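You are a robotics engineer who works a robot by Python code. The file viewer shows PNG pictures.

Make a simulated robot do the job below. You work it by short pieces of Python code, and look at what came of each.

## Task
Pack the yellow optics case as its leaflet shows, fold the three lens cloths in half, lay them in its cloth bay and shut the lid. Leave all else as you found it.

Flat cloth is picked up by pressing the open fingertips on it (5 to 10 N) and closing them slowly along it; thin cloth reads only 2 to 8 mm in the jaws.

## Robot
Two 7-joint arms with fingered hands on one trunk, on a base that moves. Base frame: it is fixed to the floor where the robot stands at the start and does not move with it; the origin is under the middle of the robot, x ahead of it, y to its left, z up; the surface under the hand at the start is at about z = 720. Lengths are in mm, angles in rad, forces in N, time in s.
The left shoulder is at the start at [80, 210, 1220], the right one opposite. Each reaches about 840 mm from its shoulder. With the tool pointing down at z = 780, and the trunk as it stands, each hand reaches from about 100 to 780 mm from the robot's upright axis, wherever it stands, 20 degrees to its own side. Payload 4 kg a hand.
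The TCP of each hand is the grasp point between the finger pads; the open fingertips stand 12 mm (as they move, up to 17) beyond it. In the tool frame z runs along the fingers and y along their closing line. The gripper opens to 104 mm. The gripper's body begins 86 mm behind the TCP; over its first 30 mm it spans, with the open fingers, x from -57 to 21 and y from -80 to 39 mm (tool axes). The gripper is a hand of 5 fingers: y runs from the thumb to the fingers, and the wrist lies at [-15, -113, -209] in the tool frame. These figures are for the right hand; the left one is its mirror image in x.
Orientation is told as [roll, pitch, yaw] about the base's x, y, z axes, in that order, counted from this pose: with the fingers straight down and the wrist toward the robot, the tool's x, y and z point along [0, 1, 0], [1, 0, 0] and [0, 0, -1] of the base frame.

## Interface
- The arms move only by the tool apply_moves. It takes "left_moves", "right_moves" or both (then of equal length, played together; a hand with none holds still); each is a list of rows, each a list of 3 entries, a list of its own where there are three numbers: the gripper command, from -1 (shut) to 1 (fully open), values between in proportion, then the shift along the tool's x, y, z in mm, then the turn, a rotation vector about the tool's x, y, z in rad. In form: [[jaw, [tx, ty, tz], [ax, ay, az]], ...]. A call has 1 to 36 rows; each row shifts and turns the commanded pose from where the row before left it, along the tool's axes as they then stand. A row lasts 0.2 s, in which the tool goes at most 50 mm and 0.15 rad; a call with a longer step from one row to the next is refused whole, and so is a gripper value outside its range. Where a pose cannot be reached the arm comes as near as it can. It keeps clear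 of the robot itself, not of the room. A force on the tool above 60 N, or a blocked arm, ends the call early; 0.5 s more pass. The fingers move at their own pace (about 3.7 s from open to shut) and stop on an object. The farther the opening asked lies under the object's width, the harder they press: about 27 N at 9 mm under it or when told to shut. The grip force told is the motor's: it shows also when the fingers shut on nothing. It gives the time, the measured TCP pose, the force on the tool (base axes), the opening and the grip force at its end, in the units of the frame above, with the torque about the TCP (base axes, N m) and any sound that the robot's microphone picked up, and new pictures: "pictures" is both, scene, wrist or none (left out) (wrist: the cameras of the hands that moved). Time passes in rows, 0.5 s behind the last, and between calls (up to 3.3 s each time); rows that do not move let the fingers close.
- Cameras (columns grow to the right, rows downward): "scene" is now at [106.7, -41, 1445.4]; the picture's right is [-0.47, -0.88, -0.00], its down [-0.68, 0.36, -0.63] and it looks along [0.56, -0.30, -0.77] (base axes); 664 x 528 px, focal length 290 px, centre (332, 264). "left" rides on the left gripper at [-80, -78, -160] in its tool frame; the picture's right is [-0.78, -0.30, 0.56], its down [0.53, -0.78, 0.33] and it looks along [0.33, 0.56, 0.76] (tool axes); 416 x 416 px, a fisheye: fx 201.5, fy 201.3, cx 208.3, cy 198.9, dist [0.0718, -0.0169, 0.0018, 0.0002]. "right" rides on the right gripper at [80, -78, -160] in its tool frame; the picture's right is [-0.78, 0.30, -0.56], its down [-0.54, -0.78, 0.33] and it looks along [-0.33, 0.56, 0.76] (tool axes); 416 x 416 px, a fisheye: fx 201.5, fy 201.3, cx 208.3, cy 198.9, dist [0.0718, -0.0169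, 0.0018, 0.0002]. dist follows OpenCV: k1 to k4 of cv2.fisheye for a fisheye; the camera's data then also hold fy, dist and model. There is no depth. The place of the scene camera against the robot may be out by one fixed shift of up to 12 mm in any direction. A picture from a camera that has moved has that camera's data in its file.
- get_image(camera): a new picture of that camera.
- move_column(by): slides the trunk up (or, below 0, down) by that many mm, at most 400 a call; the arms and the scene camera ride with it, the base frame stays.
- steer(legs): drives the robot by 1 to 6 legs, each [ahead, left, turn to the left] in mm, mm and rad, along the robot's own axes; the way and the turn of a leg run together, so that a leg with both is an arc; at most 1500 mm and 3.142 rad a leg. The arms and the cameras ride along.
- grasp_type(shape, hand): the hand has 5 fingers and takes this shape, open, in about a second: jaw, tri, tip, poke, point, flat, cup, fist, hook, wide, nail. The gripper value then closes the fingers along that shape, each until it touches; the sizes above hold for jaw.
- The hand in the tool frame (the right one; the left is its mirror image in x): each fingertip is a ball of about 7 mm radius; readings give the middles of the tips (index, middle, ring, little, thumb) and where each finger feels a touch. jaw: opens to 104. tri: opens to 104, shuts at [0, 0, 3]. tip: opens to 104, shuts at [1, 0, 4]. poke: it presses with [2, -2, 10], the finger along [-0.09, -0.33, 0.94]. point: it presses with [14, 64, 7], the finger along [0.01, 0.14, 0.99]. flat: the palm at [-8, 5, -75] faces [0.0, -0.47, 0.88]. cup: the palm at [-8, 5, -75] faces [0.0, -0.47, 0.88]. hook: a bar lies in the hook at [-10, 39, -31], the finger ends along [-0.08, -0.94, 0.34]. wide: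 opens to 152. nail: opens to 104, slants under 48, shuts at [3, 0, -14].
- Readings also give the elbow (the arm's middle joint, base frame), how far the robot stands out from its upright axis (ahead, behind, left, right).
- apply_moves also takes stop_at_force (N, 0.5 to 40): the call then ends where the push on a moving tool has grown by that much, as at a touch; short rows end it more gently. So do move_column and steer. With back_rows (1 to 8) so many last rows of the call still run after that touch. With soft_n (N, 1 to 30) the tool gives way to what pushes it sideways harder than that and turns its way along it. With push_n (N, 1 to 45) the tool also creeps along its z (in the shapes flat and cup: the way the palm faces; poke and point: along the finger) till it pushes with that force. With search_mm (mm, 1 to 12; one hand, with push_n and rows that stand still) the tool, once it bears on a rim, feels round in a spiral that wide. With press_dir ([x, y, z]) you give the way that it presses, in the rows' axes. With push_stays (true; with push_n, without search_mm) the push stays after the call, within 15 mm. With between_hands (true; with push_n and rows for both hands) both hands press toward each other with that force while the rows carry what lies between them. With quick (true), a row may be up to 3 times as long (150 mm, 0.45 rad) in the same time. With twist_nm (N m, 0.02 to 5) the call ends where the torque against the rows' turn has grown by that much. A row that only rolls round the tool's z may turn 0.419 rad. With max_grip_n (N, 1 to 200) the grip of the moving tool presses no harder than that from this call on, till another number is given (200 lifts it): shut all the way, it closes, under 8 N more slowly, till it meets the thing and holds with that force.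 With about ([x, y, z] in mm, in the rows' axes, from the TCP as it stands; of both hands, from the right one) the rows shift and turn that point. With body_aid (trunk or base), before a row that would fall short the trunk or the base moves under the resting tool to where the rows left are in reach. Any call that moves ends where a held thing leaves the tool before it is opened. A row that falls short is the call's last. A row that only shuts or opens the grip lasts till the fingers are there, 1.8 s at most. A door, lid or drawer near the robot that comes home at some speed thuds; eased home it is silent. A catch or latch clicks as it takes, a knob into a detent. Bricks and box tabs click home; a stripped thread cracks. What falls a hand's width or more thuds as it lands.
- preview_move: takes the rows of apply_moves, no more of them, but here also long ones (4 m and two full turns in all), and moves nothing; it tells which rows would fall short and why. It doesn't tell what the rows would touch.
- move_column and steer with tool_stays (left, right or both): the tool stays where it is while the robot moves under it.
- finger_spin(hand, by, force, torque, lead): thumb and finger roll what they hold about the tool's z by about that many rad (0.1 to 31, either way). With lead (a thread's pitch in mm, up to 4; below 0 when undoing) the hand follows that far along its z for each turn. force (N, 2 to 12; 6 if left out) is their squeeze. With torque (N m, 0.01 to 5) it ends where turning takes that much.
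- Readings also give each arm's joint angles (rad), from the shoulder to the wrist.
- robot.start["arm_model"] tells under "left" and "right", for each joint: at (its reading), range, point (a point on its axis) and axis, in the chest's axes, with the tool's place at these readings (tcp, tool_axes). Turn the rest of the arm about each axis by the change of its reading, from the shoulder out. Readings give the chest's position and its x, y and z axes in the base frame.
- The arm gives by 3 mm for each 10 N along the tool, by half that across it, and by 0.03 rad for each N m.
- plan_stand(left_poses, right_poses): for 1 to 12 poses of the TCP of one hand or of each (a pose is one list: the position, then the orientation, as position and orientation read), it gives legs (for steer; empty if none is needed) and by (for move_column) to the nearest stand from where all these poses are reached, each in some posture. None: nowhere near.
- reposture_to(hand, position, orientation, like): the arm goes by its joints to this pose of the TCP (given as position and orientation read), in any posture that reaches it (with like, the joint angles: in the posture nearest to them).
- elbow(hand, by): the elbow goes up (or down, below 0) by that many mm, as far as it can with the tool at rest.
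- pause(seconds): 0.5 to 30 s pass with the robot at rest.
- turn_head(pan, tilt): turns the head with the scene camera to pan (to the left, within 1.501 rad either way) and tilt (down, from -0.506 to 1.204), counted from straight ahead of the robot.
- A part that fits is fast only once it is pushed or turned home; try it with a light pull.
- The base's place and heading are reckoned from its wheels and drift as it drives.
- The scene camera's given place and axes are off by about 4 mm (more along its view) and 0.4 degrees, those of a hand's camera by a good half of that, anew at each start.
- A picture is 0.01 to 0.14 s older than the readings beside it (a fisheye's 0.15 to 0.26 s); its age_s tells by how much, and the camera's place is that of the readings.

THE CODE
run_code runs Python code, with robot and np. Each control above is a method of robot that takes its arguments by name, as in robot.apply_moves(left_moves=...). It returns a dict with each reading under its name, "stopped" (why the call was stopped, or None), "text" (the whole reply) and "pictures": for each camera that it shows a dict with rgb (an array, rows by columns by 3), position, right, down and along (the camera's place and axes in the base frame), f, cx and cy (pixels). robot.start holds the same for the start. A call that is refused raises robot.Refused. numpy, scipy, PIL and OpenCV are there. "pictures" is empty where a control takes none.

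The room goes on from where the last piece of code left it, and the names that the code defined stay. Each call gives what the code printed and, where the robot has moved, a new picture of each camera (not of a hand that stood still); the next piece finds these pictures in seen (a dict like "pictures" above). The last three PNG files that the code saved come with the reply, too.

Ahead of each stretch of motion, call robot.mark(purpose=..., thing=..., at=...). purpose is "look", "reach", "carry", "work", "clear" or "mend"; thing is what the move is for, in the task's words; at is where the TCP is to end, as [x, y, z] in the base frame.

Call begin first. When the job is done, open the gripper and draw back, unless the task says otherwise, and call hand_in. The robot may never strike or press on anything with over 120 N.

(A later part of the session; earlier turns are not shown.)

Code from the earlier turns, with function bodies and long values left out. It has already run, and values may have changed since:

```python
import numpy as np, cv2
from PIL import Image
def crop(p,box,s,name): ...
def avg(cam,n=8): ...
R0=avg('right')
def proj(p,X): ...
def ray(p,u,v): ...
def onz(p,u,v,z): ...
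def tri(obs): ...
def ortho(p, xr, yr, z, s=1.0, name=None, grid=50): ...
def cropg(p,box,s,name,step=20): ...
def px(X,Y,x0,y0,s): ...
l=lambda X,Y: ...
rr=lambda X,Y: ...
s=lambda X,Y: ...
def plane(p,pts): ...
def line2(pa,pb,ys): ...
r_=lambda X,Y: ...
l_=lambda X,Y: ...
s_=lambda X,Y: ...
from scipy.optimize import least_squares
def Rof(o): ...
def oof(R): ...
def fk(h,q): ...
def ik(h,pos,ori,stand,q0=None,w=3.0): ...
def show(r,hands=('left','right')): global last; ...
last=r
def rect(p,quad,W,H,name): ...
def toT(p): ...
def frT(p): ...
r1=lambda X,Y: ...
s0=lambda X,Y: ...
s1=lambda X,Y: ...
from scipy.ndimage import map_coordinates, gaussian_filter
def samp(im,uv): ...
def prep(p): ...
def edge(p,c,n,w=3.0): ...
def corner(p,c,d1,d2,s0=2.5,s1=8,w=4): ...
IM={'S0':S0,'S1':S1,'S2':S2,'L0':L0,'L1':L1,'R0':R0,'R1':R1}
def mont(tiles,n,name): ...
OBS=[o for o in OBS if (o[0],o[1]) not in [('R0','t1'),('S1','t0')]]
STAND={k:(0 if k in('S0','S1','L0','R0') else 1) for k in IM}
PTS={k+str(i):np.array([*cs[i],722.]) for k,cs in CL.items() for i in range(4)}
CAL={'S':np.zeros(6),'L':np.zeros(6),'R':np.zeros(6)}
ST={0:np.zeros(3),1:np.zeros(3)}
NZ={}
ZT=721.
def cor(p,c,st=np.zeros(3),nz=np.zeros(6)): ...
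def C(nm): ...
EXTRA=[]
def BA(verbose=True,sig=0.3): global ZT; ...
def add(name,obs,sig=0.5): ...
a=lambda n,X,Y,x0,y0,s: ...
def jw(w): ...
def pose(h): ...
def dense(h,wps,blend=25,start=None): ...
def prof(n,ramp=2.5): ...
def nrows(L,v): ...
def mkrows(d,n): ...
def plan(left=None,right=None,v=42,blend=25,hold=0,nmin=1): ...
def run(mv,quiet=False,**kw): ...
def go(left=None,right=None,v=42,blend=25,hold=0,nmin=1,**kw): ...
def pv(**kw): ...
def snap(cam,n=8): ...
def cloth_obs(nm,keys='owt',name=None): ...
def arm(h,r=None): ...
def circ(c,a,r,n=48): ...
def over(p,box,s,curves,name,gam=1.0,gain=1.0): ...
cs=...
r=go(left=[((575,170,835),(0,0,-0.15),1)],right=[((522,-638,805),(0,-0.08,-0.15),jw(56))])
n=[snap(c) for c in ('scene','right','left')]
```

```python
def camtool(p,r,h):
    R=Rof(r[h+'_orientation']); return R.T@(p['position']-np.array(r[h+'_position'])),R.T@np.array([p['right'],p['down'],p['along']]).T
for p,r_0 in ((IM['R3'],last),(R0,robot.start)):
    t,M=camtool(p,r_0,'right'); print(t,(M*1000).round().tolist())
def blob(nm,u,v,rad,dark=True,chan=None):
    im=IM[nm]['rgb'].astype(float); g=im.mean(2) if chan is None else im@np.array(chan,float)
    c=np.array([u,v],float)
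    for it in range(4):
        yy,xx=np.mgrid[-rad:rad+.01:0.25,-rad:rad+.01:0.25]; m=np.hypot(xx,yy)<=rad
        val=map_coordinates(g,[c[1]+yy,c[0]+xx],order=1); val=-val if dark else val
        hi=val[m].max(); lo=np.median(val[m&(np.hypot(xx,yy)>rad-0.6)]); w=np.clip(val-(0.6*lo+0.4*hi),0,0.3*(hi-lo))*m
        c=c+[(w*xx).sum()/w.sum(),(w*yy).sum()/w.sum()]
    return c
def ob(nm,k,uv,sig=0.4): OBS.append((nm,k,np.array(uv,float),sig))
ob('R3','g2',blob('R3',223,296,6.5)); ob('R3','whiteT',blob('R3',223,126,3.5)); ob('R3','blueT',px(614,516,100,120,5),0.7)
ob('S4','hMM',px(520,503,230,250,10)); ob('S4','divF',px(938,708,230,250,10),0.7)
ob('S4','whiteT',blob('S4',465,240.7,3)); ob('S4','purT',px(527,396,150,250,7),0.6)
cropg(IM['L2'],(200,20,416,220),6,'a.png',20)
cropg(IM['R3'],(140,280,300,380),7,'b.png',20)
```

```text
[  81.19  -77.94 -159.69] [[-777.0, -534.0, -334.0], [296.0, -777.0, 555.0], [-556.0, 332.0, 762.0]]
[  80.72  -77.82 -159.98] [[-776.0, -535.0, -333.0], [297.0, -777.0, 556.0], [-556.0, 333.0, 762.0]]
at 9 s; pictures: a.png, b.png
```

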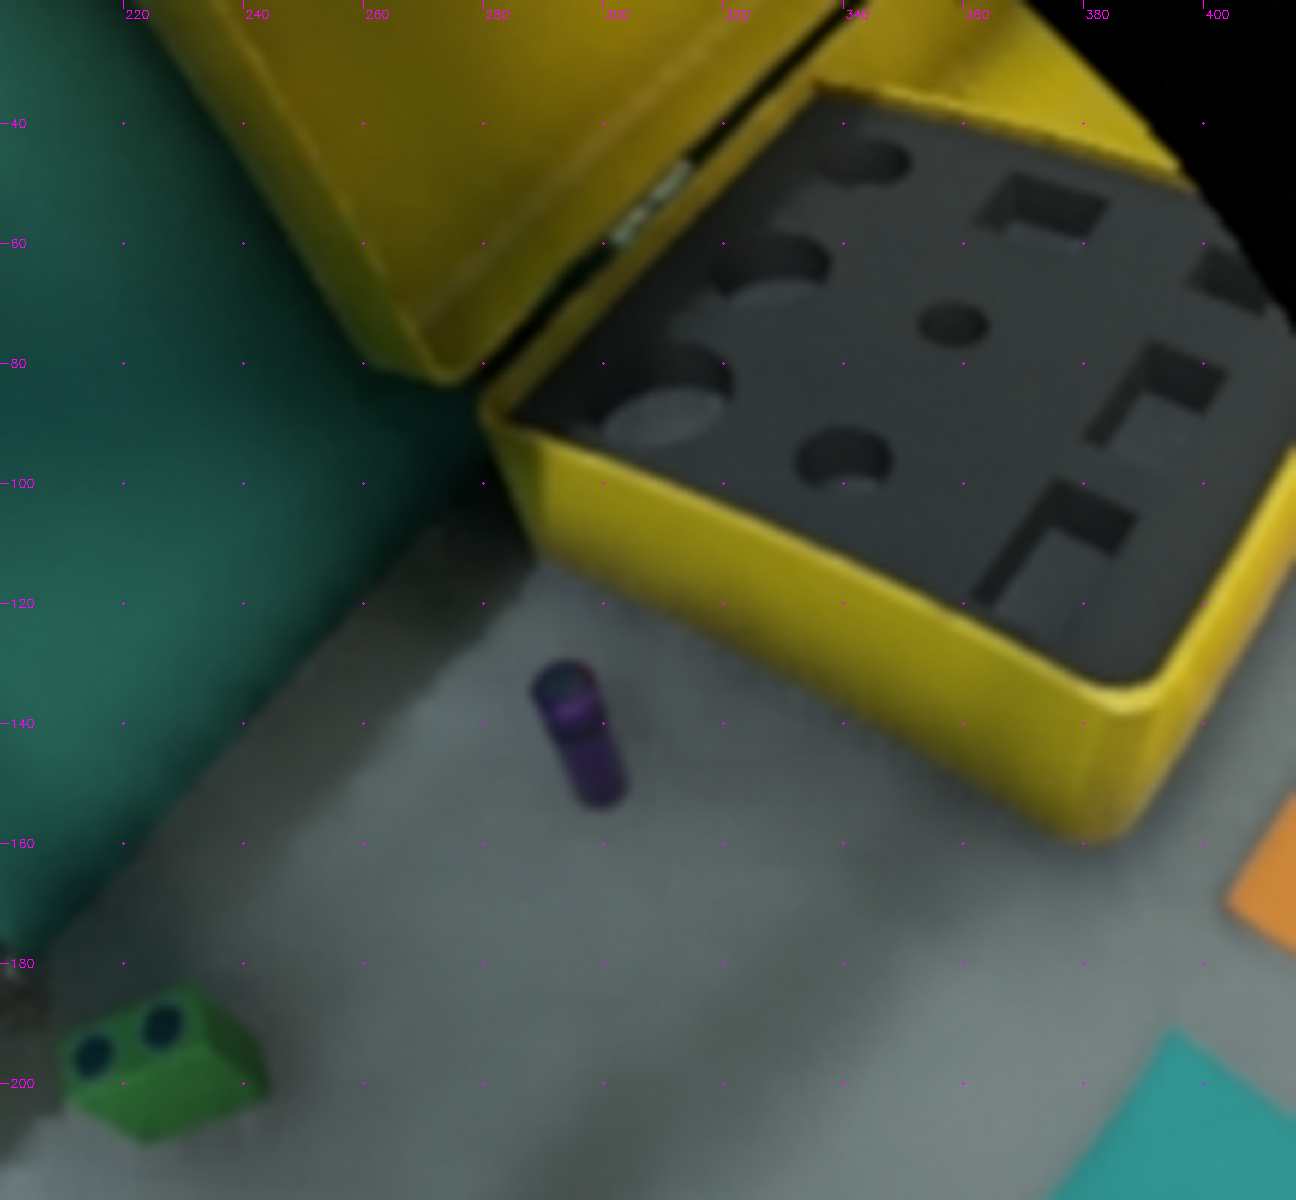

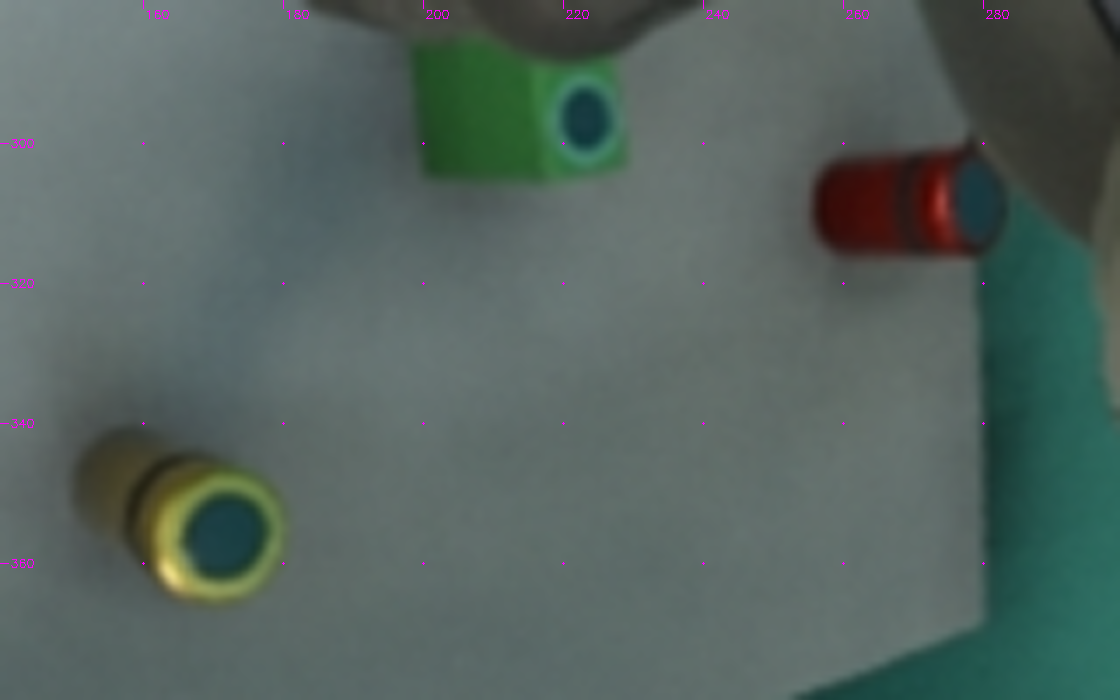

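```python
import inspect
l2=lambda X,Y:a('L2',X,Y,200,20,6); s4=lambda X,Y:a('S4',X,Y,230,250,10); l1=lambda X,Y:a('L1',X,Y,150,120,8)
ob('L2','hMM',blob('L2',358.4,73.6,8)); ob('L2','purT',l2(565,685)[1:],0.6); ob('R3','redT',px(977,202,140,280,7),0.5)
add('brassT',[('R3',*blob('R3',171.6,355.8,7.5)),('R1',*blob('R1',175.5,329,4.3))],0.3)
add('gL1',[('L2',*blob('L2',215,195.6,5)),('S4',*blob('S4',169,309,3.3))],0.3)
add('gL2',[('L2',*blob('L2',226.5,190.6,5)),('S4',*blob('S4',176,310.6,3.3))],0.3)
add('pFL_fl',[l2(968,600),s4(238,733)]);add('pFL_fr',[l2(1054,477),s4(408,690)])
add('pFM_fl',[l2(1081,441),s4(466,676),l1(356,812)]);add('pFM_fr',[l2(1149,339),s4(630,636),l1(519,704)])
add('pW_fl',[l2(971,221),s4(667,420),l1(498,430)]);add('pW_fr',[l2(1015,171),s4(778,396),l1(614,344)])
add('pO_fl',[s4(728,613),l1(615,632),l2(1186,277)])
BA()
for k in PTS:
    if k[0] not in 'owt' or len(k)>2: print(k,PTS[k],toT(PTS[k]))
def silcyl(p,c,ax,r,h,n=14,parts='bst',smax=1.0):
    # silhouette sample points of a cylinder: base centre c, axis ax
    ax=np.asarray(ax,float); ax=ax/np.linalg.norm(ax); d=p['position']-c; d=d-(d@ax)*ax; D=np.linalg.norm(d); e=d/D; f=np.cross(ax,e); al=np.arccos(r/D)
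    P_=[];T_=[]
    if 'b' in parts:
        for t in np.linspace(-al*0.85,al*0.85,n): P_.append(c+r*(np.cos(t)*e+np.sin(t)*f)); T_.append(-np.sin(t)*e+np.cos(t)*f)
    if 's' in parts:
        for sg in (-1,1):
            for z in np.linspace(0.08*h,smax*0.9*h,n//2+2): P_.append(c+r*(np.cos(al)*e+sg*np.sin(al)*f)+z*ax); T_.append(ax)
    if 't' in parts:
        for t in np.linspace(al*1.15,2*np.pi-al*1.15,n): P_.append(c+h*ax+r*(np.cos(t)*e+np.sin(t)*f)); T_.append(-np.sin(t)*e+np.cos(t)*f)
    return np.array(P_),np.array(T_)
def fitedges(views,model,x0,pri,ws=(3,2,1.5,1.2),gmin=6,mask=None,ret=False):
    x=np.array(x0,float); x0=x.copy(); pri=np.array(pri,float)
    for p in views: prep(p)
    for w in ws:
        M=[]
        for p in views:
            X,T=model(p,x); uv=proj(p,X); t=proj(p,X+0.2*T)-uv; t/=np.linalg.norm(t,axis=1)[:,None]; nn=np.c_[-t[:,1],t[:,0]]
            e=np.array([edge(p,u,n_,w) if np.all(np.isfinite(u)) else (0,0) for u,n_ in zip(uv,nn)])
            wt=np.clip(e[:,1]/(2.5*gmin),0,1)*(e[:,1]>gmin)*(np.abs(e[:,0])<w-0.25)
            if mask is not None: wt=wt*mask(p,uv,X)
            M.append((np.nan_to_num(uv+e[:,:1]*nn),np.nan_to_num(nn),np.nan_to_num(wt)))
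        def f(x): return np.concatenate([np.nan_to_num(((proj(p,model(p,x)[0])-m[0])*m[1]).sum(1))*m[2]/0.25 for p,m in zip(views,M)]+[(x-x0)/pri])
        s=least_squares(f,x,loss='cauchy',f_scale=1.5+ (w>2)*3); x=s.x
    rs=f(x)[:-len(x)]*0.25; ww=np.concatenate([m[2] for m in M])>0
    sd=np.sqrt(np.diag(np.linalg.pinv(s.jac.T@s.jac)))
    print('fit',x,'sd',sd,'n',ww.sum(),'/',len(ww),'med res %.2f'%np.median(np.abs(rs[ww])))
    return (x,M) if ret else x
UP=np.array([0,0,1.])
def V(nm):
    prep(IM[nm]); return C(nm)
def showfit(nm,X,name,s=10,pad=12,gam=0.8,gain=1.0):
    p=V(nm) if isinstance(nm,str) else nm; uv=proj(p,X); b=np.r_[np.nanmin(uv,0)-pad,np.nanmax(uv,0)+pad].astype(int)
    return over(p,b,s,[x for x in X],name,gam,gain)
mc=lambda p,x:silcyl(p,np.array([x[0],x[1],ZT-0.7]),UP,x[2],x[3])
xb=fitedges([V('R3')],mc,[*PTS['blueT'][:2],14,47],[5,5,3,5])
showfit('R3',mc(V('R3'),xb)[0],'a.png',14)
```

```text
S [0.06 4.24 5.55] [-0.07 -0.   -0.14]
L [-0.25  0.4   2.65] [ 0.01 -0.12  0.1 ]
R [ 3.65  0.36 -1.53] [-0.11  0.38  0.25]
stand {1: array([0., 0., 0.]), 0: array([2.39, 0.69, 0.01]), 2: array([ 1.98, -2.74, -0.  ])} ZT 721.4505701269288
L0 n 9 rms 0.37 worst lidTL [-1.06  0.83] nz [-0.25  0.13  0.08] [-0.39 -0.6   0.07]
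L1 n 10 rms 0.29 worst divF [-0.4  -1.02] nz [ 0.04 -0.28  0.02] [0.44 0.05 0.12]
L2 n 14 rms 0.14 worst t1 [0.32 0.07] nz [ 0.19  0.17 -0.01] [-0.05  0.35 -0.04]
R0 n 10 rms 0.27 worst leafBR [ 0.65 -0.27] nz [ 0.18 -0.13 -0.19] [0.78 1.05 0.67]
R1 n 12 rms 0.20 worst divF [-0.72  0.06] nz [-0.2   0.16  0.33] [-0.01 -0.69 -0.41]
R2 n 4 rms 0.12 worst w1 [0.23 0.02] nz [ 0.14  0.18 -0.25] [-0.91  0.25 -0.17]
R3 n 7 rms 5.84 worst blueT [-15.25  15.66] nz [ 0.05 -0.19  0.05] [-0.05 -0.06  0.3 ]
S0 n 18 rms 0.28 worst lidTL [ 1.07 -0.02] nz [ 0.1  -0.05 -0.06] [-0.01  0.11 -0.43]
S1 n 11 rms 0.29 worst blueT [-0.59 -1.11] nz [ 0.16 -0.08  0.06] [ 0.81  1.04 -0.39]
S2 n 4 rms 0.16 worst leafBR [-0.26  0.24] nz [-0.06  0.23 -0.17] [-2.68 -0.14  0.21]
S3 n 14 rms 2.32 worst blueT [  3.13 -11.87] nz [-0.08 -0.03  0.09] [ 0.78 -0.4   0.16]
S4 n 23 rms 0.15 worst purT [0.39 0.45] nz [-0.12 -0.05  0.09] [ 0.41 -0.56  0.34]
redT [ 471.61 -823.25  761.04] [ 370.54 -873.42  761.04]
g1 [ 493.49 -699.92  764.56] [ 406.91 -753.55  764.56]
g2 [ 475.05 -706.88  762.96] [ 387.77 -758.28  762.96]
divF [ 578.05 -219.13  772.86] [ 547.95 -286.21  772.86]
hMM [ 649.72 -118.21  769.6 ] [ 631.09 -194.51  769.6 ]
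lidTR [ 806.3  -484.02  962.23] [ 743.13 -576.32  962.23]
lidTL [736.61 -16.47 962.81] [ 729.45 -103.81  962.81]
leafBR [ 646.55 -714.57 1097.91] [ 557.14 -786.28 1097.91]
blueT [ 608.44 -757.74  627.14] [ 514.18 -824.62  627.14]
whiteT [ 788.11 -677.83  756.1 ] [ 702.06 -766.6   756.1 ]
purT [651.63  25.47 765.47] [650.04 -52.07 765.47]
brassT [ 400.13 -655.62  754.5 ] [ 319.46 -698.48  754.5 ]
gL1 [664.07 167.27 762.65] [679.23  87.25 762.65]
gL2 [657.84 149.07 761.23] [670.89  69.91 761.23]
pFL_fl [595.85 -47.81 768.29] [ 585.96 -118.21  768.29]
pFL_fr [601.88 -89.41 768.89] [ 587.01 -160.23  768.89]
pFM_fl [ 603.38 -103.08  769.35] [ 586.87 -173.99  769.35]
pFM_fr [ 608.92 -144.78  769.53] [ 587.43 -216.05  769.53]
pW_fl [ 669.64 -156.94  771.3 ] [ 646.27 -235.33  771.3 ]
pW_fr [ 674.13 -186.91  770.09] [ 647.17 -265.62  770.09]
pO_fl [ 611.52 -169.54  772.49] [ 587.07 -240.94  772.49]
fit [ 606.3  -755.03   15.84   41.16] sd [0.61 0.56 0.36 0.9 ] n 16 / 46 med res 0.24
at 9 s; pictures: a.png
```

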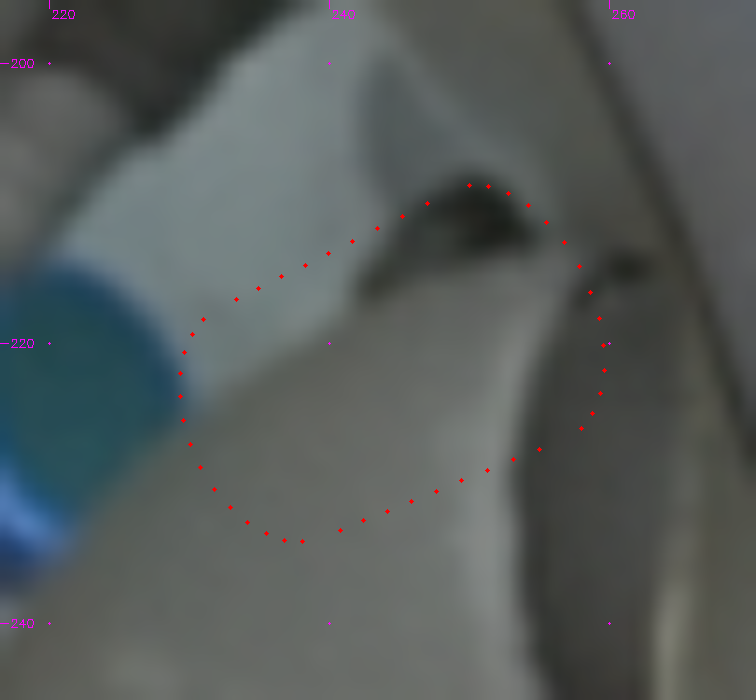

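```python
PTS['blueT']=np.array([522,-638,767.])
for o in OBS:
    if o[1]=='blueT': print(o,proj(C(o[0]),PTS['blueT']))
OBS=[o for o in OBS if o[1]!='blueT']
BA(False); print(CAL,ZT)
xb=fitedges([V('R3')],mc,[522,-639,14,47],[5,5,3,5])
A=showfit('R3',mc(V('R3'),xb)[0],'a.png',14)
xr=fitedges([V('R3'),V('R1')],mc,[471,-822,11,42],[5,5,3,5])
xbr=fitedges([V('R3'),V('R1')],mc,[400,-652,10,45],[5,5,3,8])
showfit('R3',mc(V('R3'),xr)[0],'b.png',14);showfit('R3',mc(V('R3'),xbr)[0],'c.png',14)
```

```text
('S3', 'blueT', array([494.75, 322.5 ]), 0.6) [494.29 322.3 ]
('S0', 'blueT', array([436.75, 241.25]), 0.6) [436.89 241.03]
('S1', 'blueT', array([421.62, 323.5 ]), 0.6) [421.53 323.56]
('R3', 'blueT', array([222.3, 222.7]), 0.7) [182.37 243.13]
{'S': array([ 0.28,  3.91,  5.78, -0.  , -0.  , -0.  ]), 'L': array([-0.24,  0.33,  2.7 ,  0.  , -0.  ,  0.  ]), 'R': array([ 3.1 ,  0.54, -1.68, -0.  ,  0.01,  0.  ])} 721.4354031414953
code24:17: RuntimeWarning: invalid value encountered in arccos
  ax=np.asarray(ax,float); ax=ax/np.linalg.norm(ax); d=p['position']-c; d=d-(d@ax)*ax; D=np.linalg.norm(d); e=d/D; f=np.cross(ax,e); al=np.arccos(r/D)
fit [ 522.74 -641.63   17.41   49.2 ] sd [2.01 2.7  1.06 4.74] n 9 / 46 med res 0.45
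fit [ 472.08 -825.47   12.08   38.32] sd [0.09 0.33 0.1  0.37] n 92 / 92 med res 0.20
fit [ 400.53 -652.37    8.91   34.76] sd [0.1  0.16 0.1  0.54] n 87 / 92 med res 0.25
at 9 s; pictures: a.png, b.png, c.png
```

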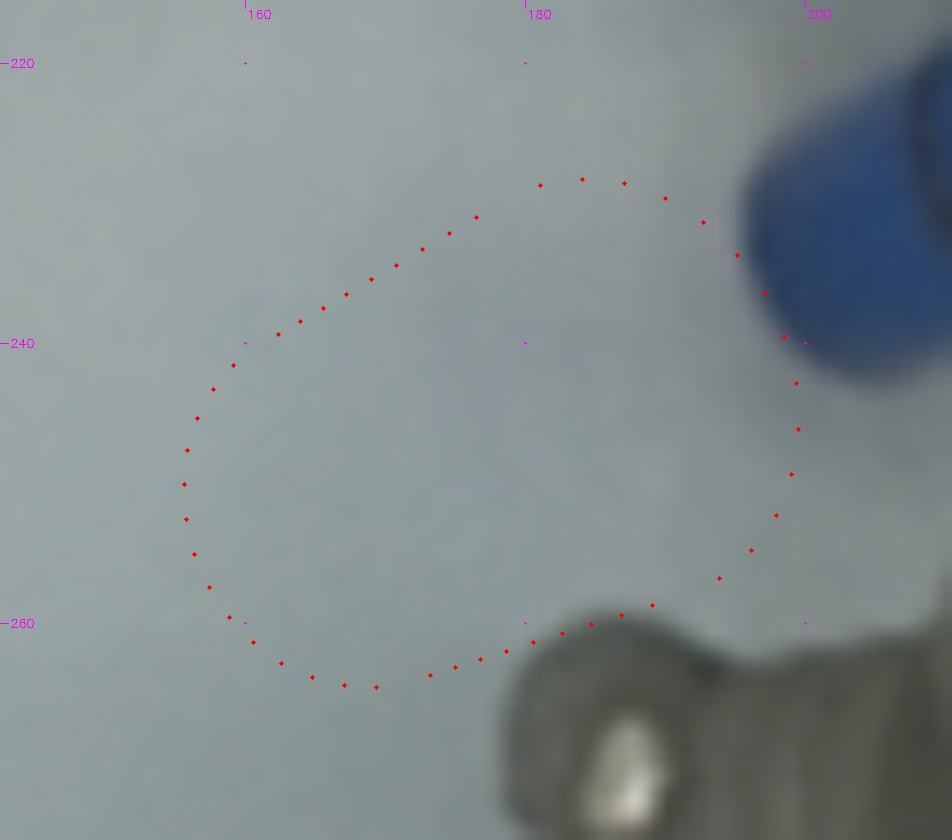

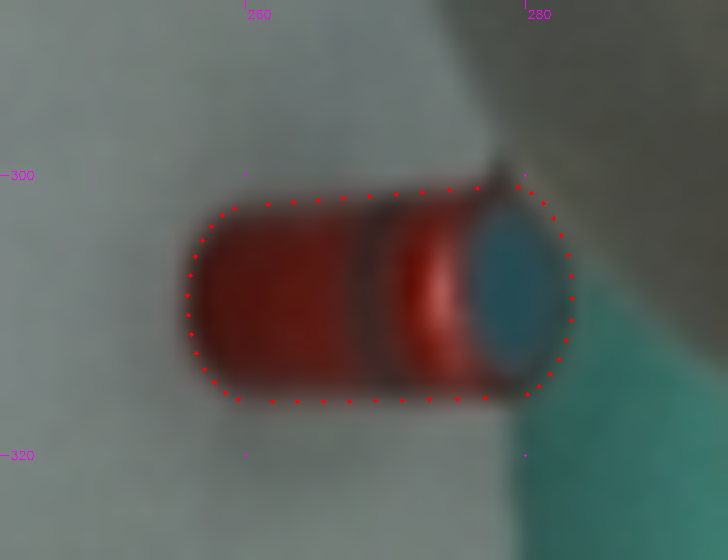

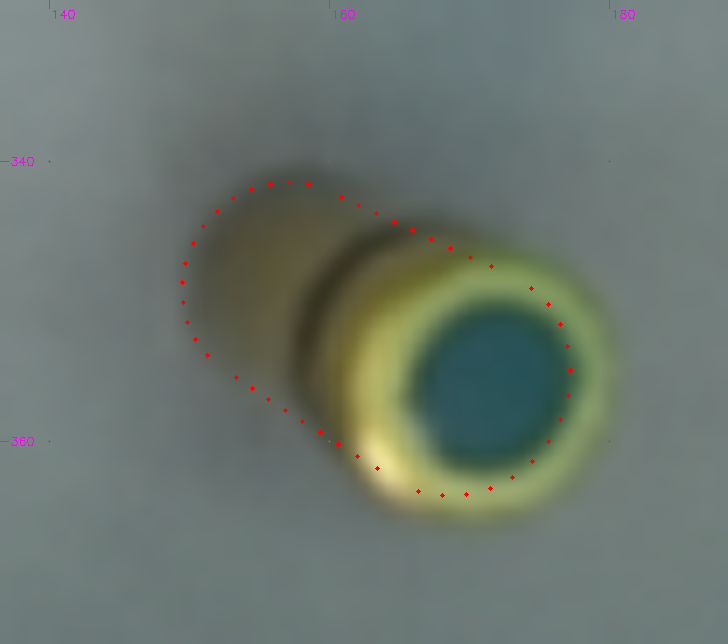

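```python
A=cropg(IM['S3'],(440,220,560,360),5,None,20);B=cropg(IM['S4'],(440,220,560,360),5,None,20)
Image.fromarray(np.hstack([A,B])).save('a.png')
print(onz(V('R3'),205,232,721),onz(V('R3'),222.3,222.7,767))
d=np.abs(IM['S3']['rgb'].astype(int)-IM['S4']['rgb']).max(2); Image.fromarray(np.clip(d*3,0,255).astype(np.uint8)).resize((1328,1056)).save('b.png')
print(last['text'])
```

```text
[ 571.17 -693.34  721.  ] [ 569.86 -690.14  767.  ]
time: 8.5
left_position: [573.9, 170.4, 835.2]
left_orientation: [-0.004, -0.002, -0.152]
left_ft_force: [-0.3, 0.7, 0.8]
left_moment: [-0.15, 0.0, -0.06]
left_grip_width: 103.7
left_finger_force: 0.0
left_shape: jaw
left_fingertips: [[-5.7, 57.9, 2.7], [10.8, 59.0, 4.3], [28.6, 60.3, 0.2], [42.8, 57.5, -19.1], [-0.1, -59.3, 1.6]]
left_joint angles: [0.049, 0.18, 0.531, 1.773, 0.391, -1.487, -0.806]
left_elbow: [258.0, 20.0, 921.0]
right_position: [520.6, -637.4, 805.5]
right_orientation: [0.002, -0.079, -0.148]
right_ft_force: [0.5, -0.3, -1.2]
right_moment: [0.04, -0.11, -0.14]
right_grip_width: 55.6
right_finger_force: 0.0
right_shape: tri
right_fingertips: [[7.9, 34.9, 4.5], [-9.5, 35.7, 3.8], [-25.0, -7.2, -54.7], [-37.3, -8.6, -61.9], [0.5, -36.6, 2.3]]
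right_joint angles: [0.913, -0.002, 0.321, 1.796, 0.592, -1.368, -0.956]
right_elbow: [262.0, -375.0, 920.0]
left joints allow a turn about the tool's z of: [3.142, -4.014]
right joints allow a turn about the tool's z of: [2.443, -3.142]
trunk travel left (down, up): [-595.0, 245.0]
robot x, y, heading: [168.1, -196.2, 0.121]
stands out: [530.0, 270.0, 410.0, 550.0]
chest position: [167.9, -194.4, 1219.5]
chest axes: [[0.9928, 0.1195, -0.0014], [-0.1195, 0.9928, 0.0002], [0.0014, 0.0, 1.0]]
head pan, tilt: [-0.25, 0.949]
at 9 s; pictures: a.png, b.png
```

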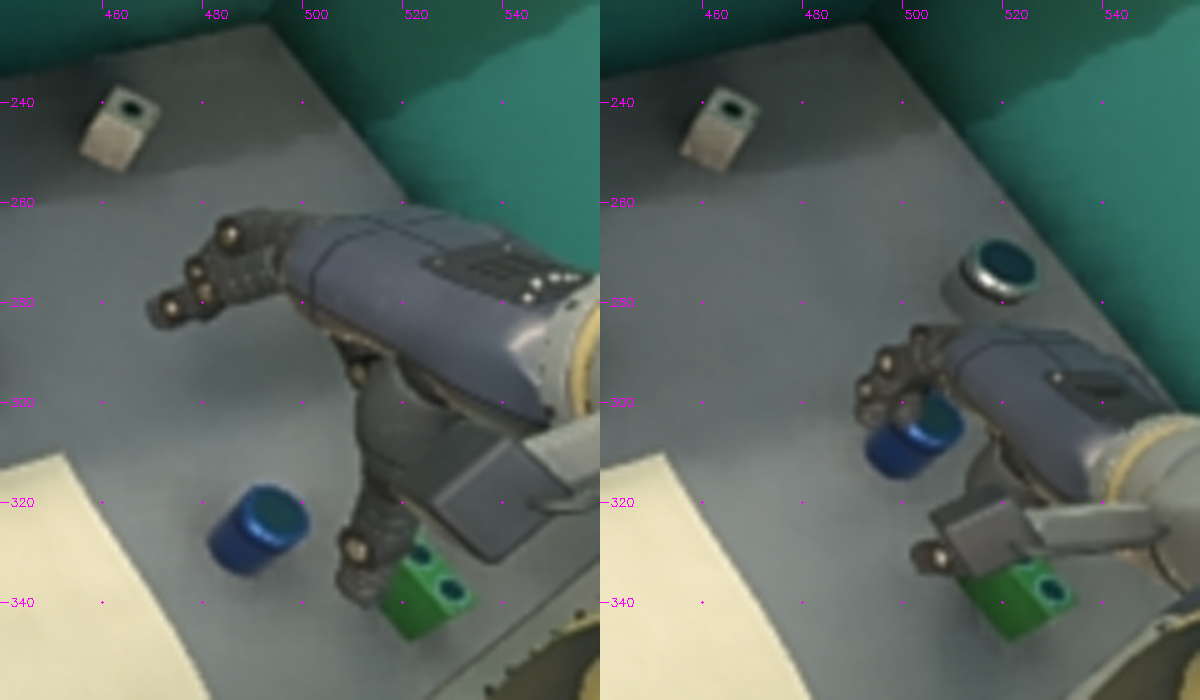

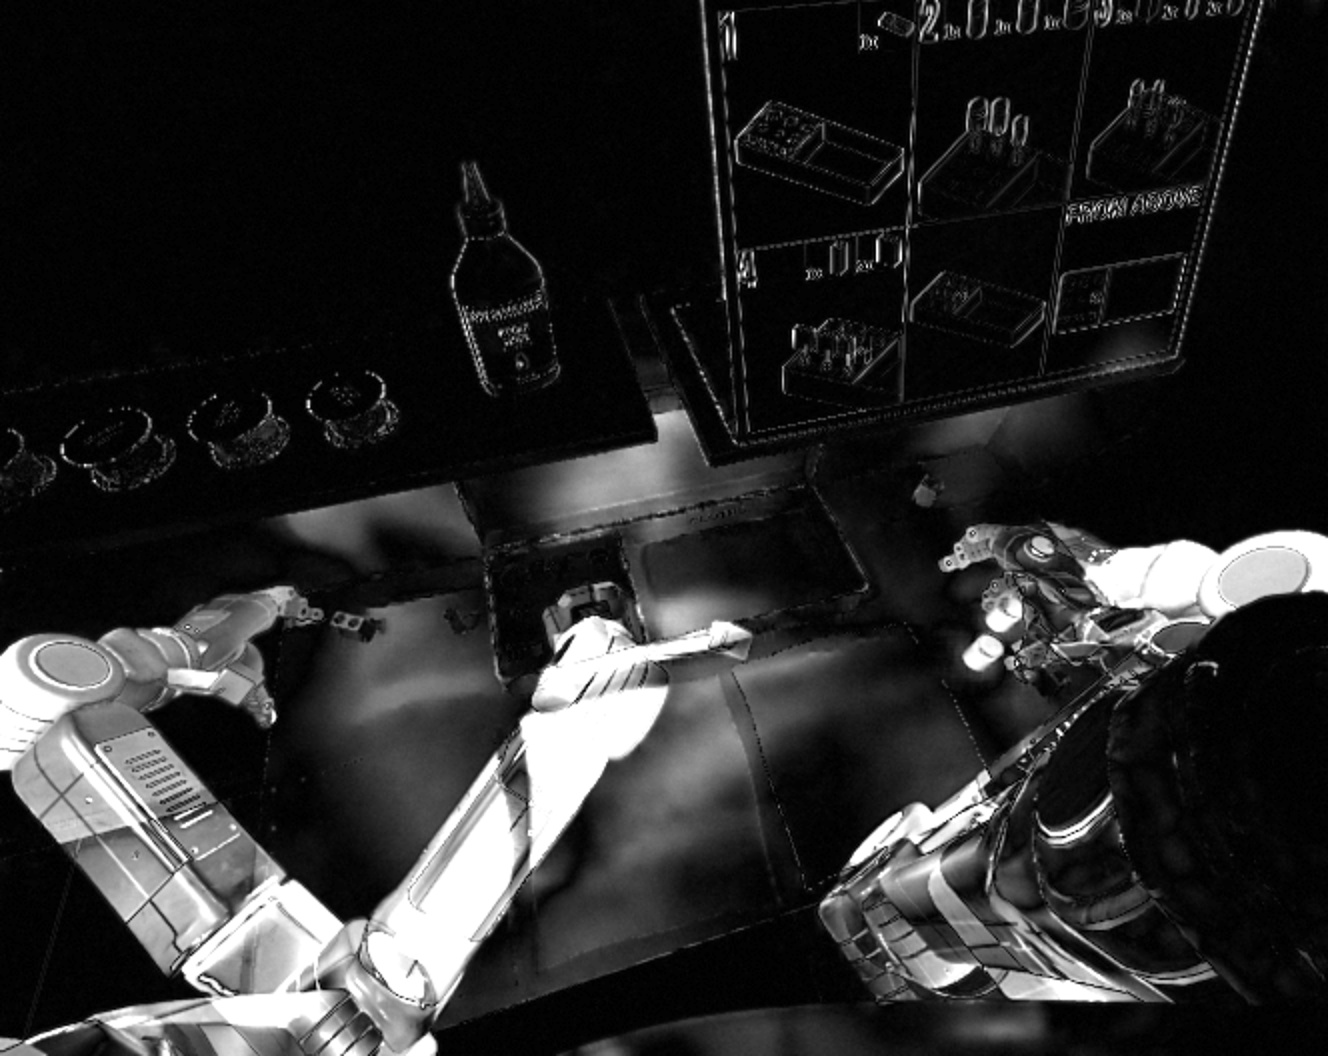

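```python
xb=fitedges([V('R3')],mc,[570.5,-692,14,46],[5,5,3,5])
showfit('R3',mc(V('R3'),xb)[0],'a.png',14)
xb4=fitedges([V('S4')],mc,xb,[5,5,1,1],ws=(1.5,1.2))
xs=fitedges([V('S4'),V('S0'),V('S1')],mc,[661,-794,17,42],[5,5,3,5],ws=(2,1.5,1.2),gmin=4)
showfit('S4',mc(V('S4'),xs)[0],'b.png',14)
cs=[last_t for last_t in (np.array(last['right_fingertips'])[[0,1,4]]@Rof(last['right_orientation']).T+last['right_position'])]
p=V('R3')
over('R3',(165,180,245,295),10,[circ(c,c-p['position'],7) for c in cs],'c.png')
```

```text
fit [ 568.23 -691.29   14.73   44.75] sd [0.17 0.21 0.13 0.41] n 40 / 46 med res 0.09
fit [ 569.4  -693.12   14.63   43.92] sd [0.25 0.32 0.18 0.71] n 45 / 46 med res 0.13
fit [ 659.21 -783.29   16.63   36.33] sd [0.3  0.36 0.2  0.56] n 121 / 138 med res 0.18
at 9 s; pictures: a.png, b.png, c.png
```

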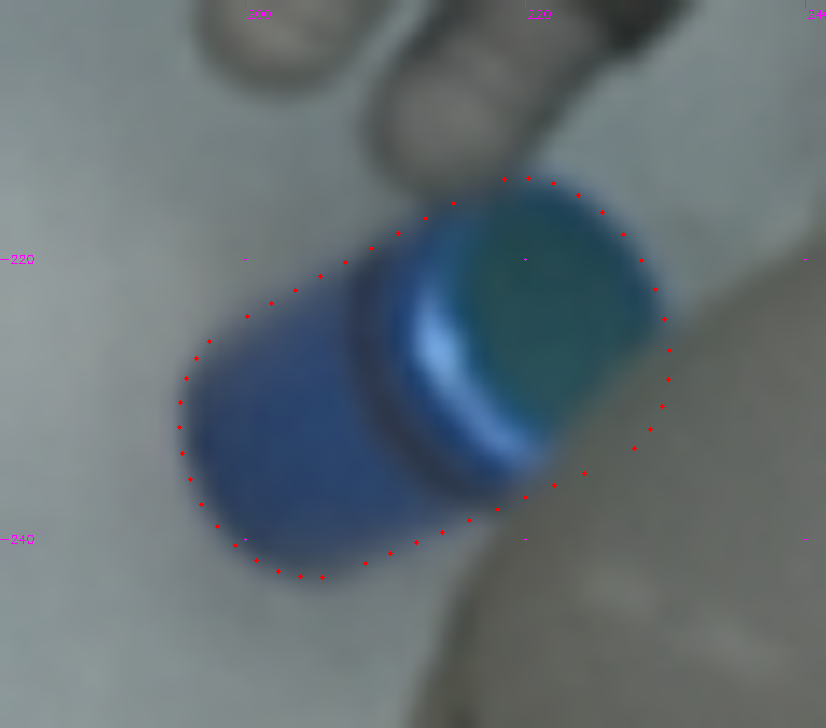

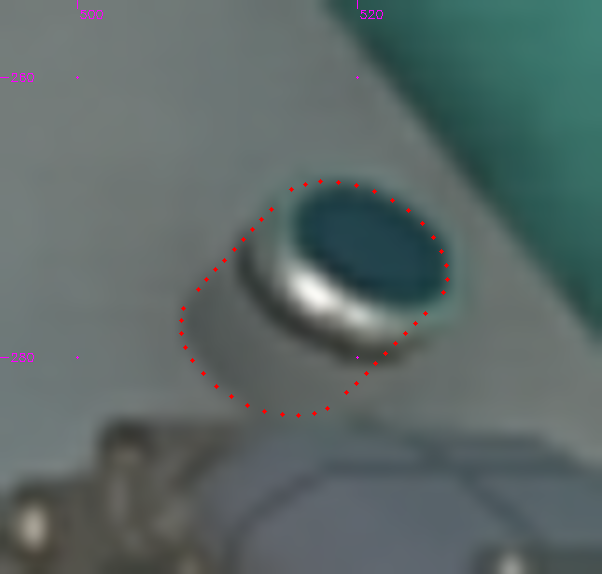

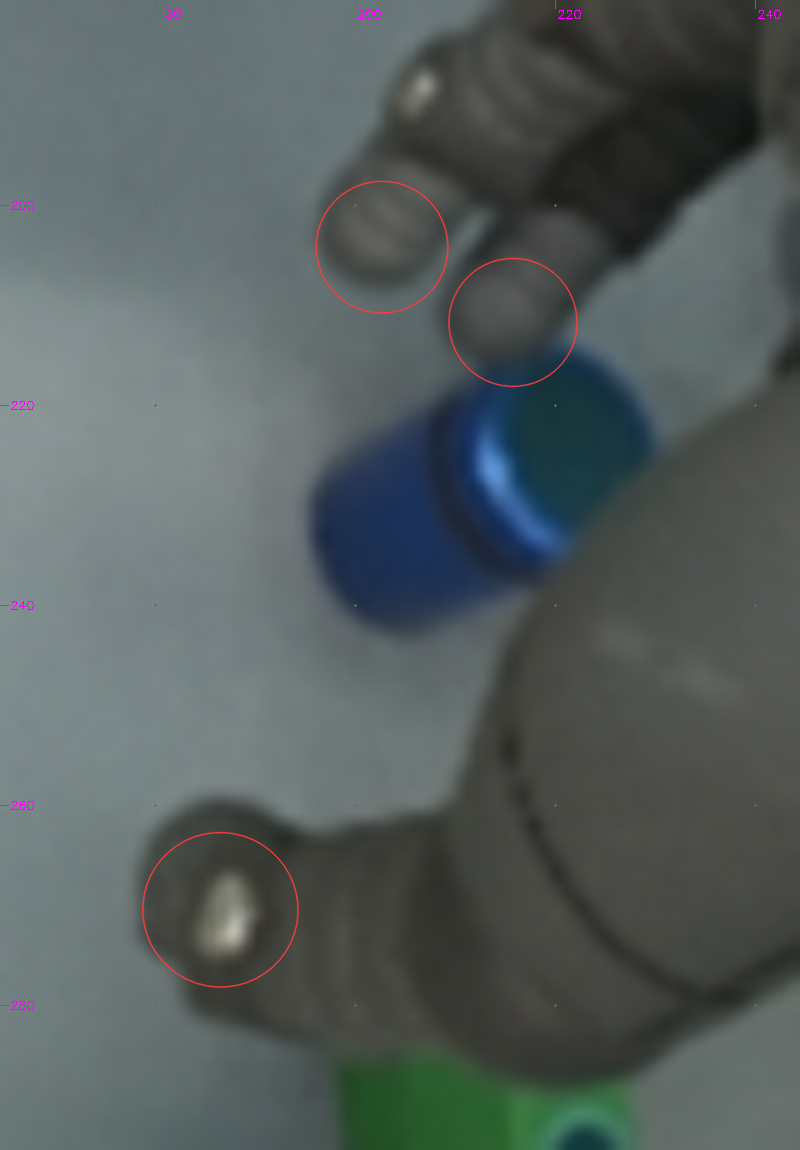

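```python
def tips(r,h): return np.array(r[h+'_fingertips'])@Rof(r[h+'_orientation']).T+r[h+'_position']
out=[]
for nm,r_0,h in (('L0',robot.start,'left'),('R0',robot.start,'right')):
    p=cor(IM[nm],CAL[nm[0]]); T=tips(r_0,h)
    print(nm,proj(p,T).round(1).tolist())
    out.append(over(p,(160,165,255,310),7,[circ(c,c-p['position'],7) for c in T],None,0.6))
Image.fromarray(np.hstack(out)).save('a.png')
```

```text
L0 [[202.4, 187.9], [191.9, 195.7], [178.0, 201.9], [158.1, 205.0], [235.8, 295.7]]
R0 [[210.2, 187.9], [221.7, 195.9], [234.4, 202.5], [254.6, 205.2], [178.1, 294.8]]
at 9 s; pictures: a.png
```

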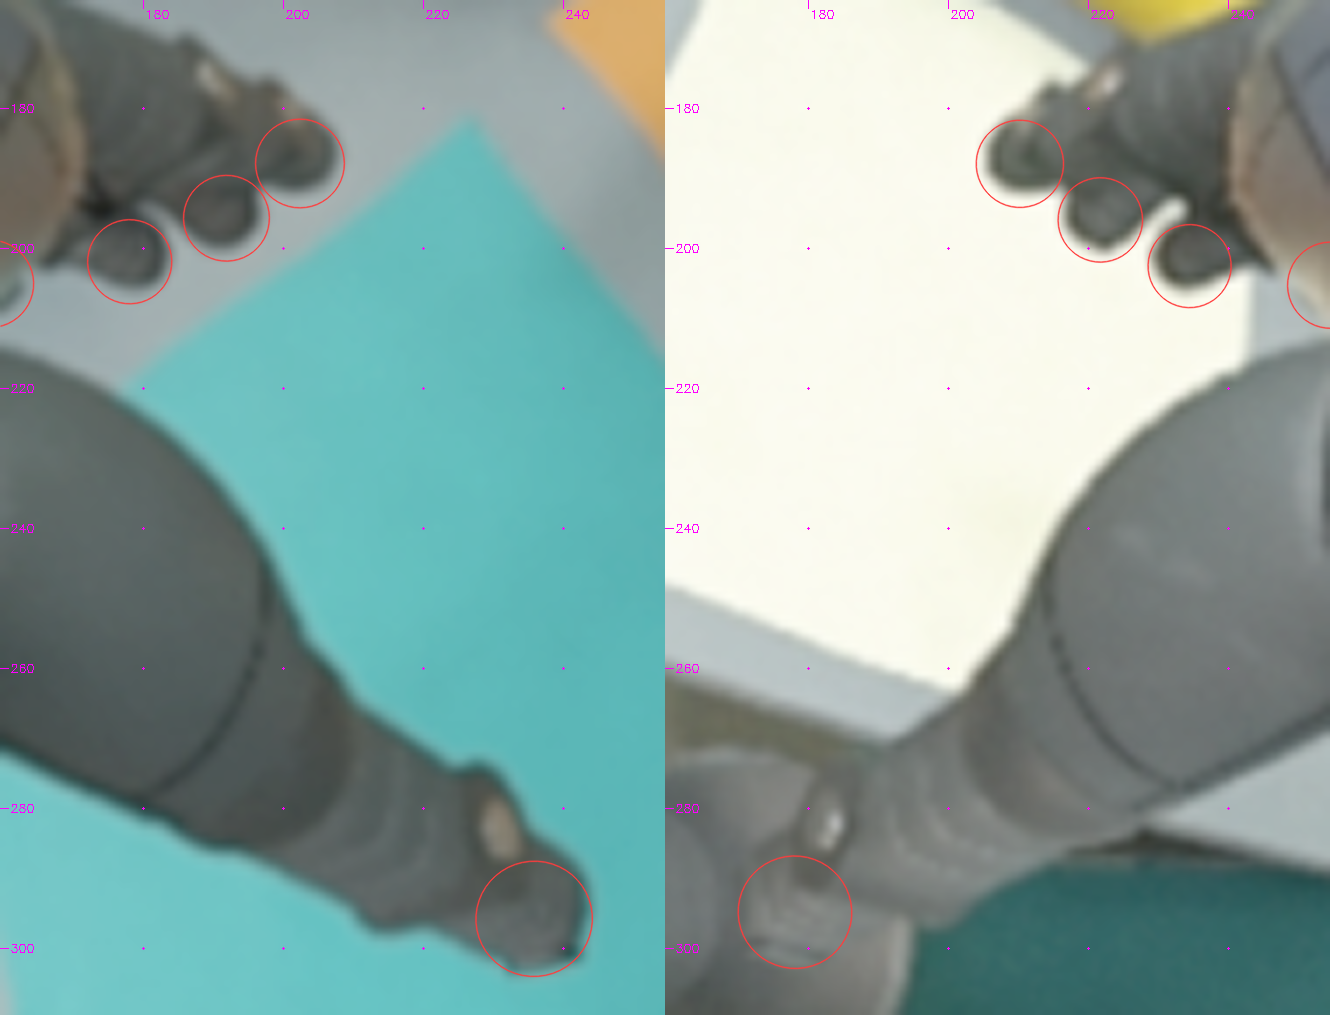

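```python
TIP=[('L0',tips(robot.start,'left')[[0,1,2,4]],[(201.9,186.5),(191.2,194.8),(177.8,200.7),(235.9,294.6)]),
('R0',tips(robot.start,'right')[[0,1,2,4]],[(210.9,186.6),(222.0,194.7),(234.7,200.6),(178.3,293.6)]),
('R3',tips(last,'right')[[0,1,4]],[(202.2,202.4),(214.8,210.4),(186.6,268.5)])]
EXTRA.append(lambda c,X,z:np.concatenate([((proj(cor(IM[n],c[n[0]]),T)-np.array(u))/0.8).ravel() for n,T,u in TIP]))
BA(False); print({k:np.r_[v[:3],np.degrees(v[3:])] for k,v in CAL.items()},ZT,NZ['R3'])
xb=fitedges([V('R3')],mc,xb,[5,5,3,5])
def grasp_pose(c,z,ori,off=(-0.5,0.75,3.3)):
    R=Rof(ori); return np.array([c[0],c[1],z])-R@np.array(off)
ori=(0,-0.08,-0.15); g=grasp_pose(xb,757,ori); print(g)
robot.mark(purpose="reach", thing="blue optics part", at=g.tolist())
r=go(right=[(g+[0,0,32],ori,jw(52)),(g,ori,jw(48))],v=25,blend=16)
nm=snap('right'); print(nm,r['right_fingertips'])
xb2=fitedges([V(nm)],lambda p,x:silcyl(p,np.array([x[0],x[1],ZT-0.7]),UP,x[2],x[3],parts='bs',smax=0.6),xb,[5,5,.3,.5])
showfit(nm,mc(V(nm),xb2)[0],'a.png',12,25)
print('in tool',Rof(r['right_orientation']).T@(np.array([xb2[0],xb2[1],757])-r['right_position']))
```

```text
{'S': array([ 0.76,  4.46,  4.96, -0.13, -0.02, -0.13]), 'L': array([-0.08,  1.32,  2.6 , -0.02, -0.07,  0.11]), 'R': array([ 3.35,  1.95, -1.65, -0.04,  0.4 ,  0.23])} 720.5408775482282 [ 0.1  -0.21  0.09  0.    0.   -0.  ]
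fit [ 567.19 -691.96   14.74   44.8 ] sd [0.17 0.21 0.13 0.41] n 40 / 46 med res 0.09
[ 566.26 -691.31  760.23]
t 10.4 stopped: None
  right [ 566.6 -691.8  760.9] [-0.004, -0.084, -0.155] F [1.0, -0.4, 0.5] w 47.9 gf 0.0 elb [303.0, -417.0, 922.0]
  >> ["right joints allow a turn about the tool's z of: [3.84, -2.443]"]
R4 [[9.1, 30.8, 3.2], [-9.5, 30.7, 4.8], [-25.0, -7.2, -54.7], [-35.3, -7.8, -62.7], [0.1, -32.0, 2.3]]
fit [ 568.26 -692.65   13.92   44.8 ] sd [0.14 0.17 0.12 0.5 ] n 30 / 32 med res 0.17
in tool [-0.57  1.44  4.04]
at 10 s; pictures: scene, right, a.png
```

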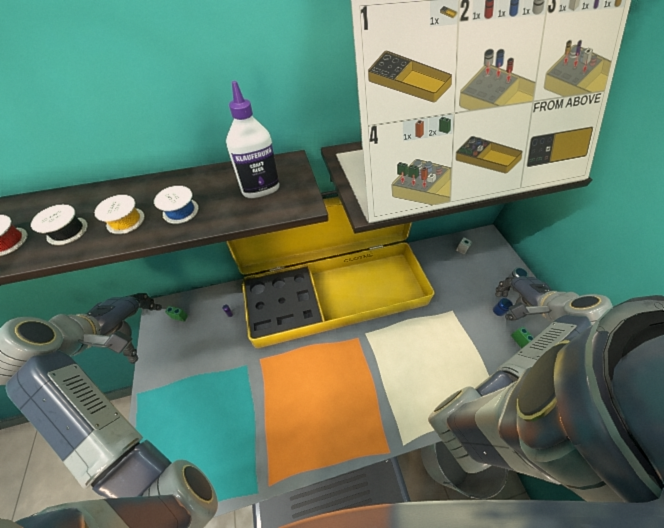

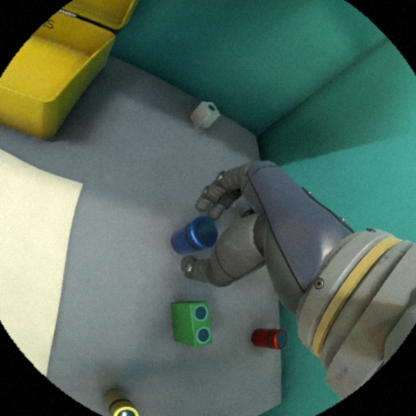

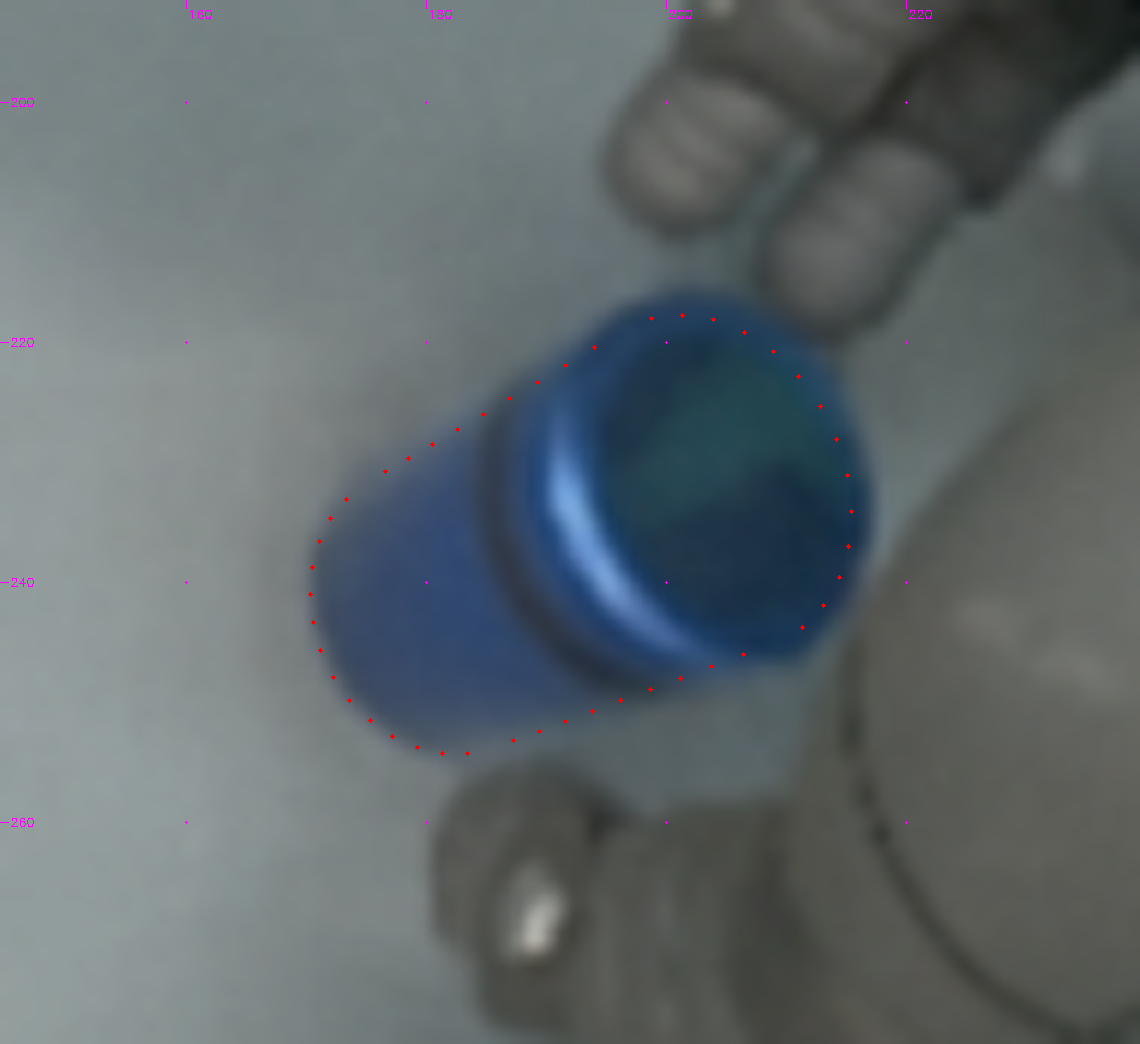

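```python
def still(h,j,n=1): return {h+'_moves':[[j,[0,0,0],[0,0,0]]]*n}
r=run(still('right',-1,2),max_grip_n=12)
print(r['right_fingertips'])
nm=snap('right')
def axis_of(a,b): v=np.array([a,b,1.]); return v/np.linalg.norm(v)
def cyl2(p,x,r1,r2,h,hb):
    ax=axis_of(x[3],x[4]); c=np.array(x[:3])
    A,TA=silcyl(p,c,ax,r1,hb,parts='bs'); B,TB=silcyl(p,c+ax*(hb+2),ax,r2,h-hb-2,parts='t')
    return np.vstack([A,B]),np.vstack([TA,TB])
mb=lambda p,x:cyl2(p,x,x[5],x[6],x[7],30)
x4=fitedges([V('R4')],mb,[*xb2[:2],720,0,0,14,15,45],[5,5,.01,.001,.001,1,1,3])
x5=fitedges([V(nm)],mb,x4,[5,5,.5,.1,.1,.01,.01,.01])
showfit(nm,mb(V(nm),x5)[0],'a.png',12,25)
```

```text
t 12.3 stopped: None
  right [ 566.4 -691.7  759.8] [-0.004, -0.084, -0.155] F [0.7, -0.6, 0.5] w 26.0 gf 8.4 elb [303.0, -417.0, 922.0]
  >> ["right joints allow a turn about the tool's z of: [3.84, -2.443]"]
[[8.9, 17.9, 4.1], [-8.3, 18.5, 3.8], [-24.9, -6.7, -61.5], [-35.9, -9.0, -67.8], [0.2, -22.5, 3.6]]
fit [ 568.36 -692.3   720.      0.      0.     13.8    15.11   46.61] sd [0.15 0.17 0.01 0.   0.   0.12 0.25 0.47] n 45 / 46 med res 0.19
fit [ 567.74 -691.87  720.06   -0.05    0.02   13.8    15.11   46.61] sd [0.24 0.23 0.49 0.01 0.01 0.01 0.01 0.01] n 40 / 46 med res 0.18
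at 12 s; pictures: scene, right, a.png
```

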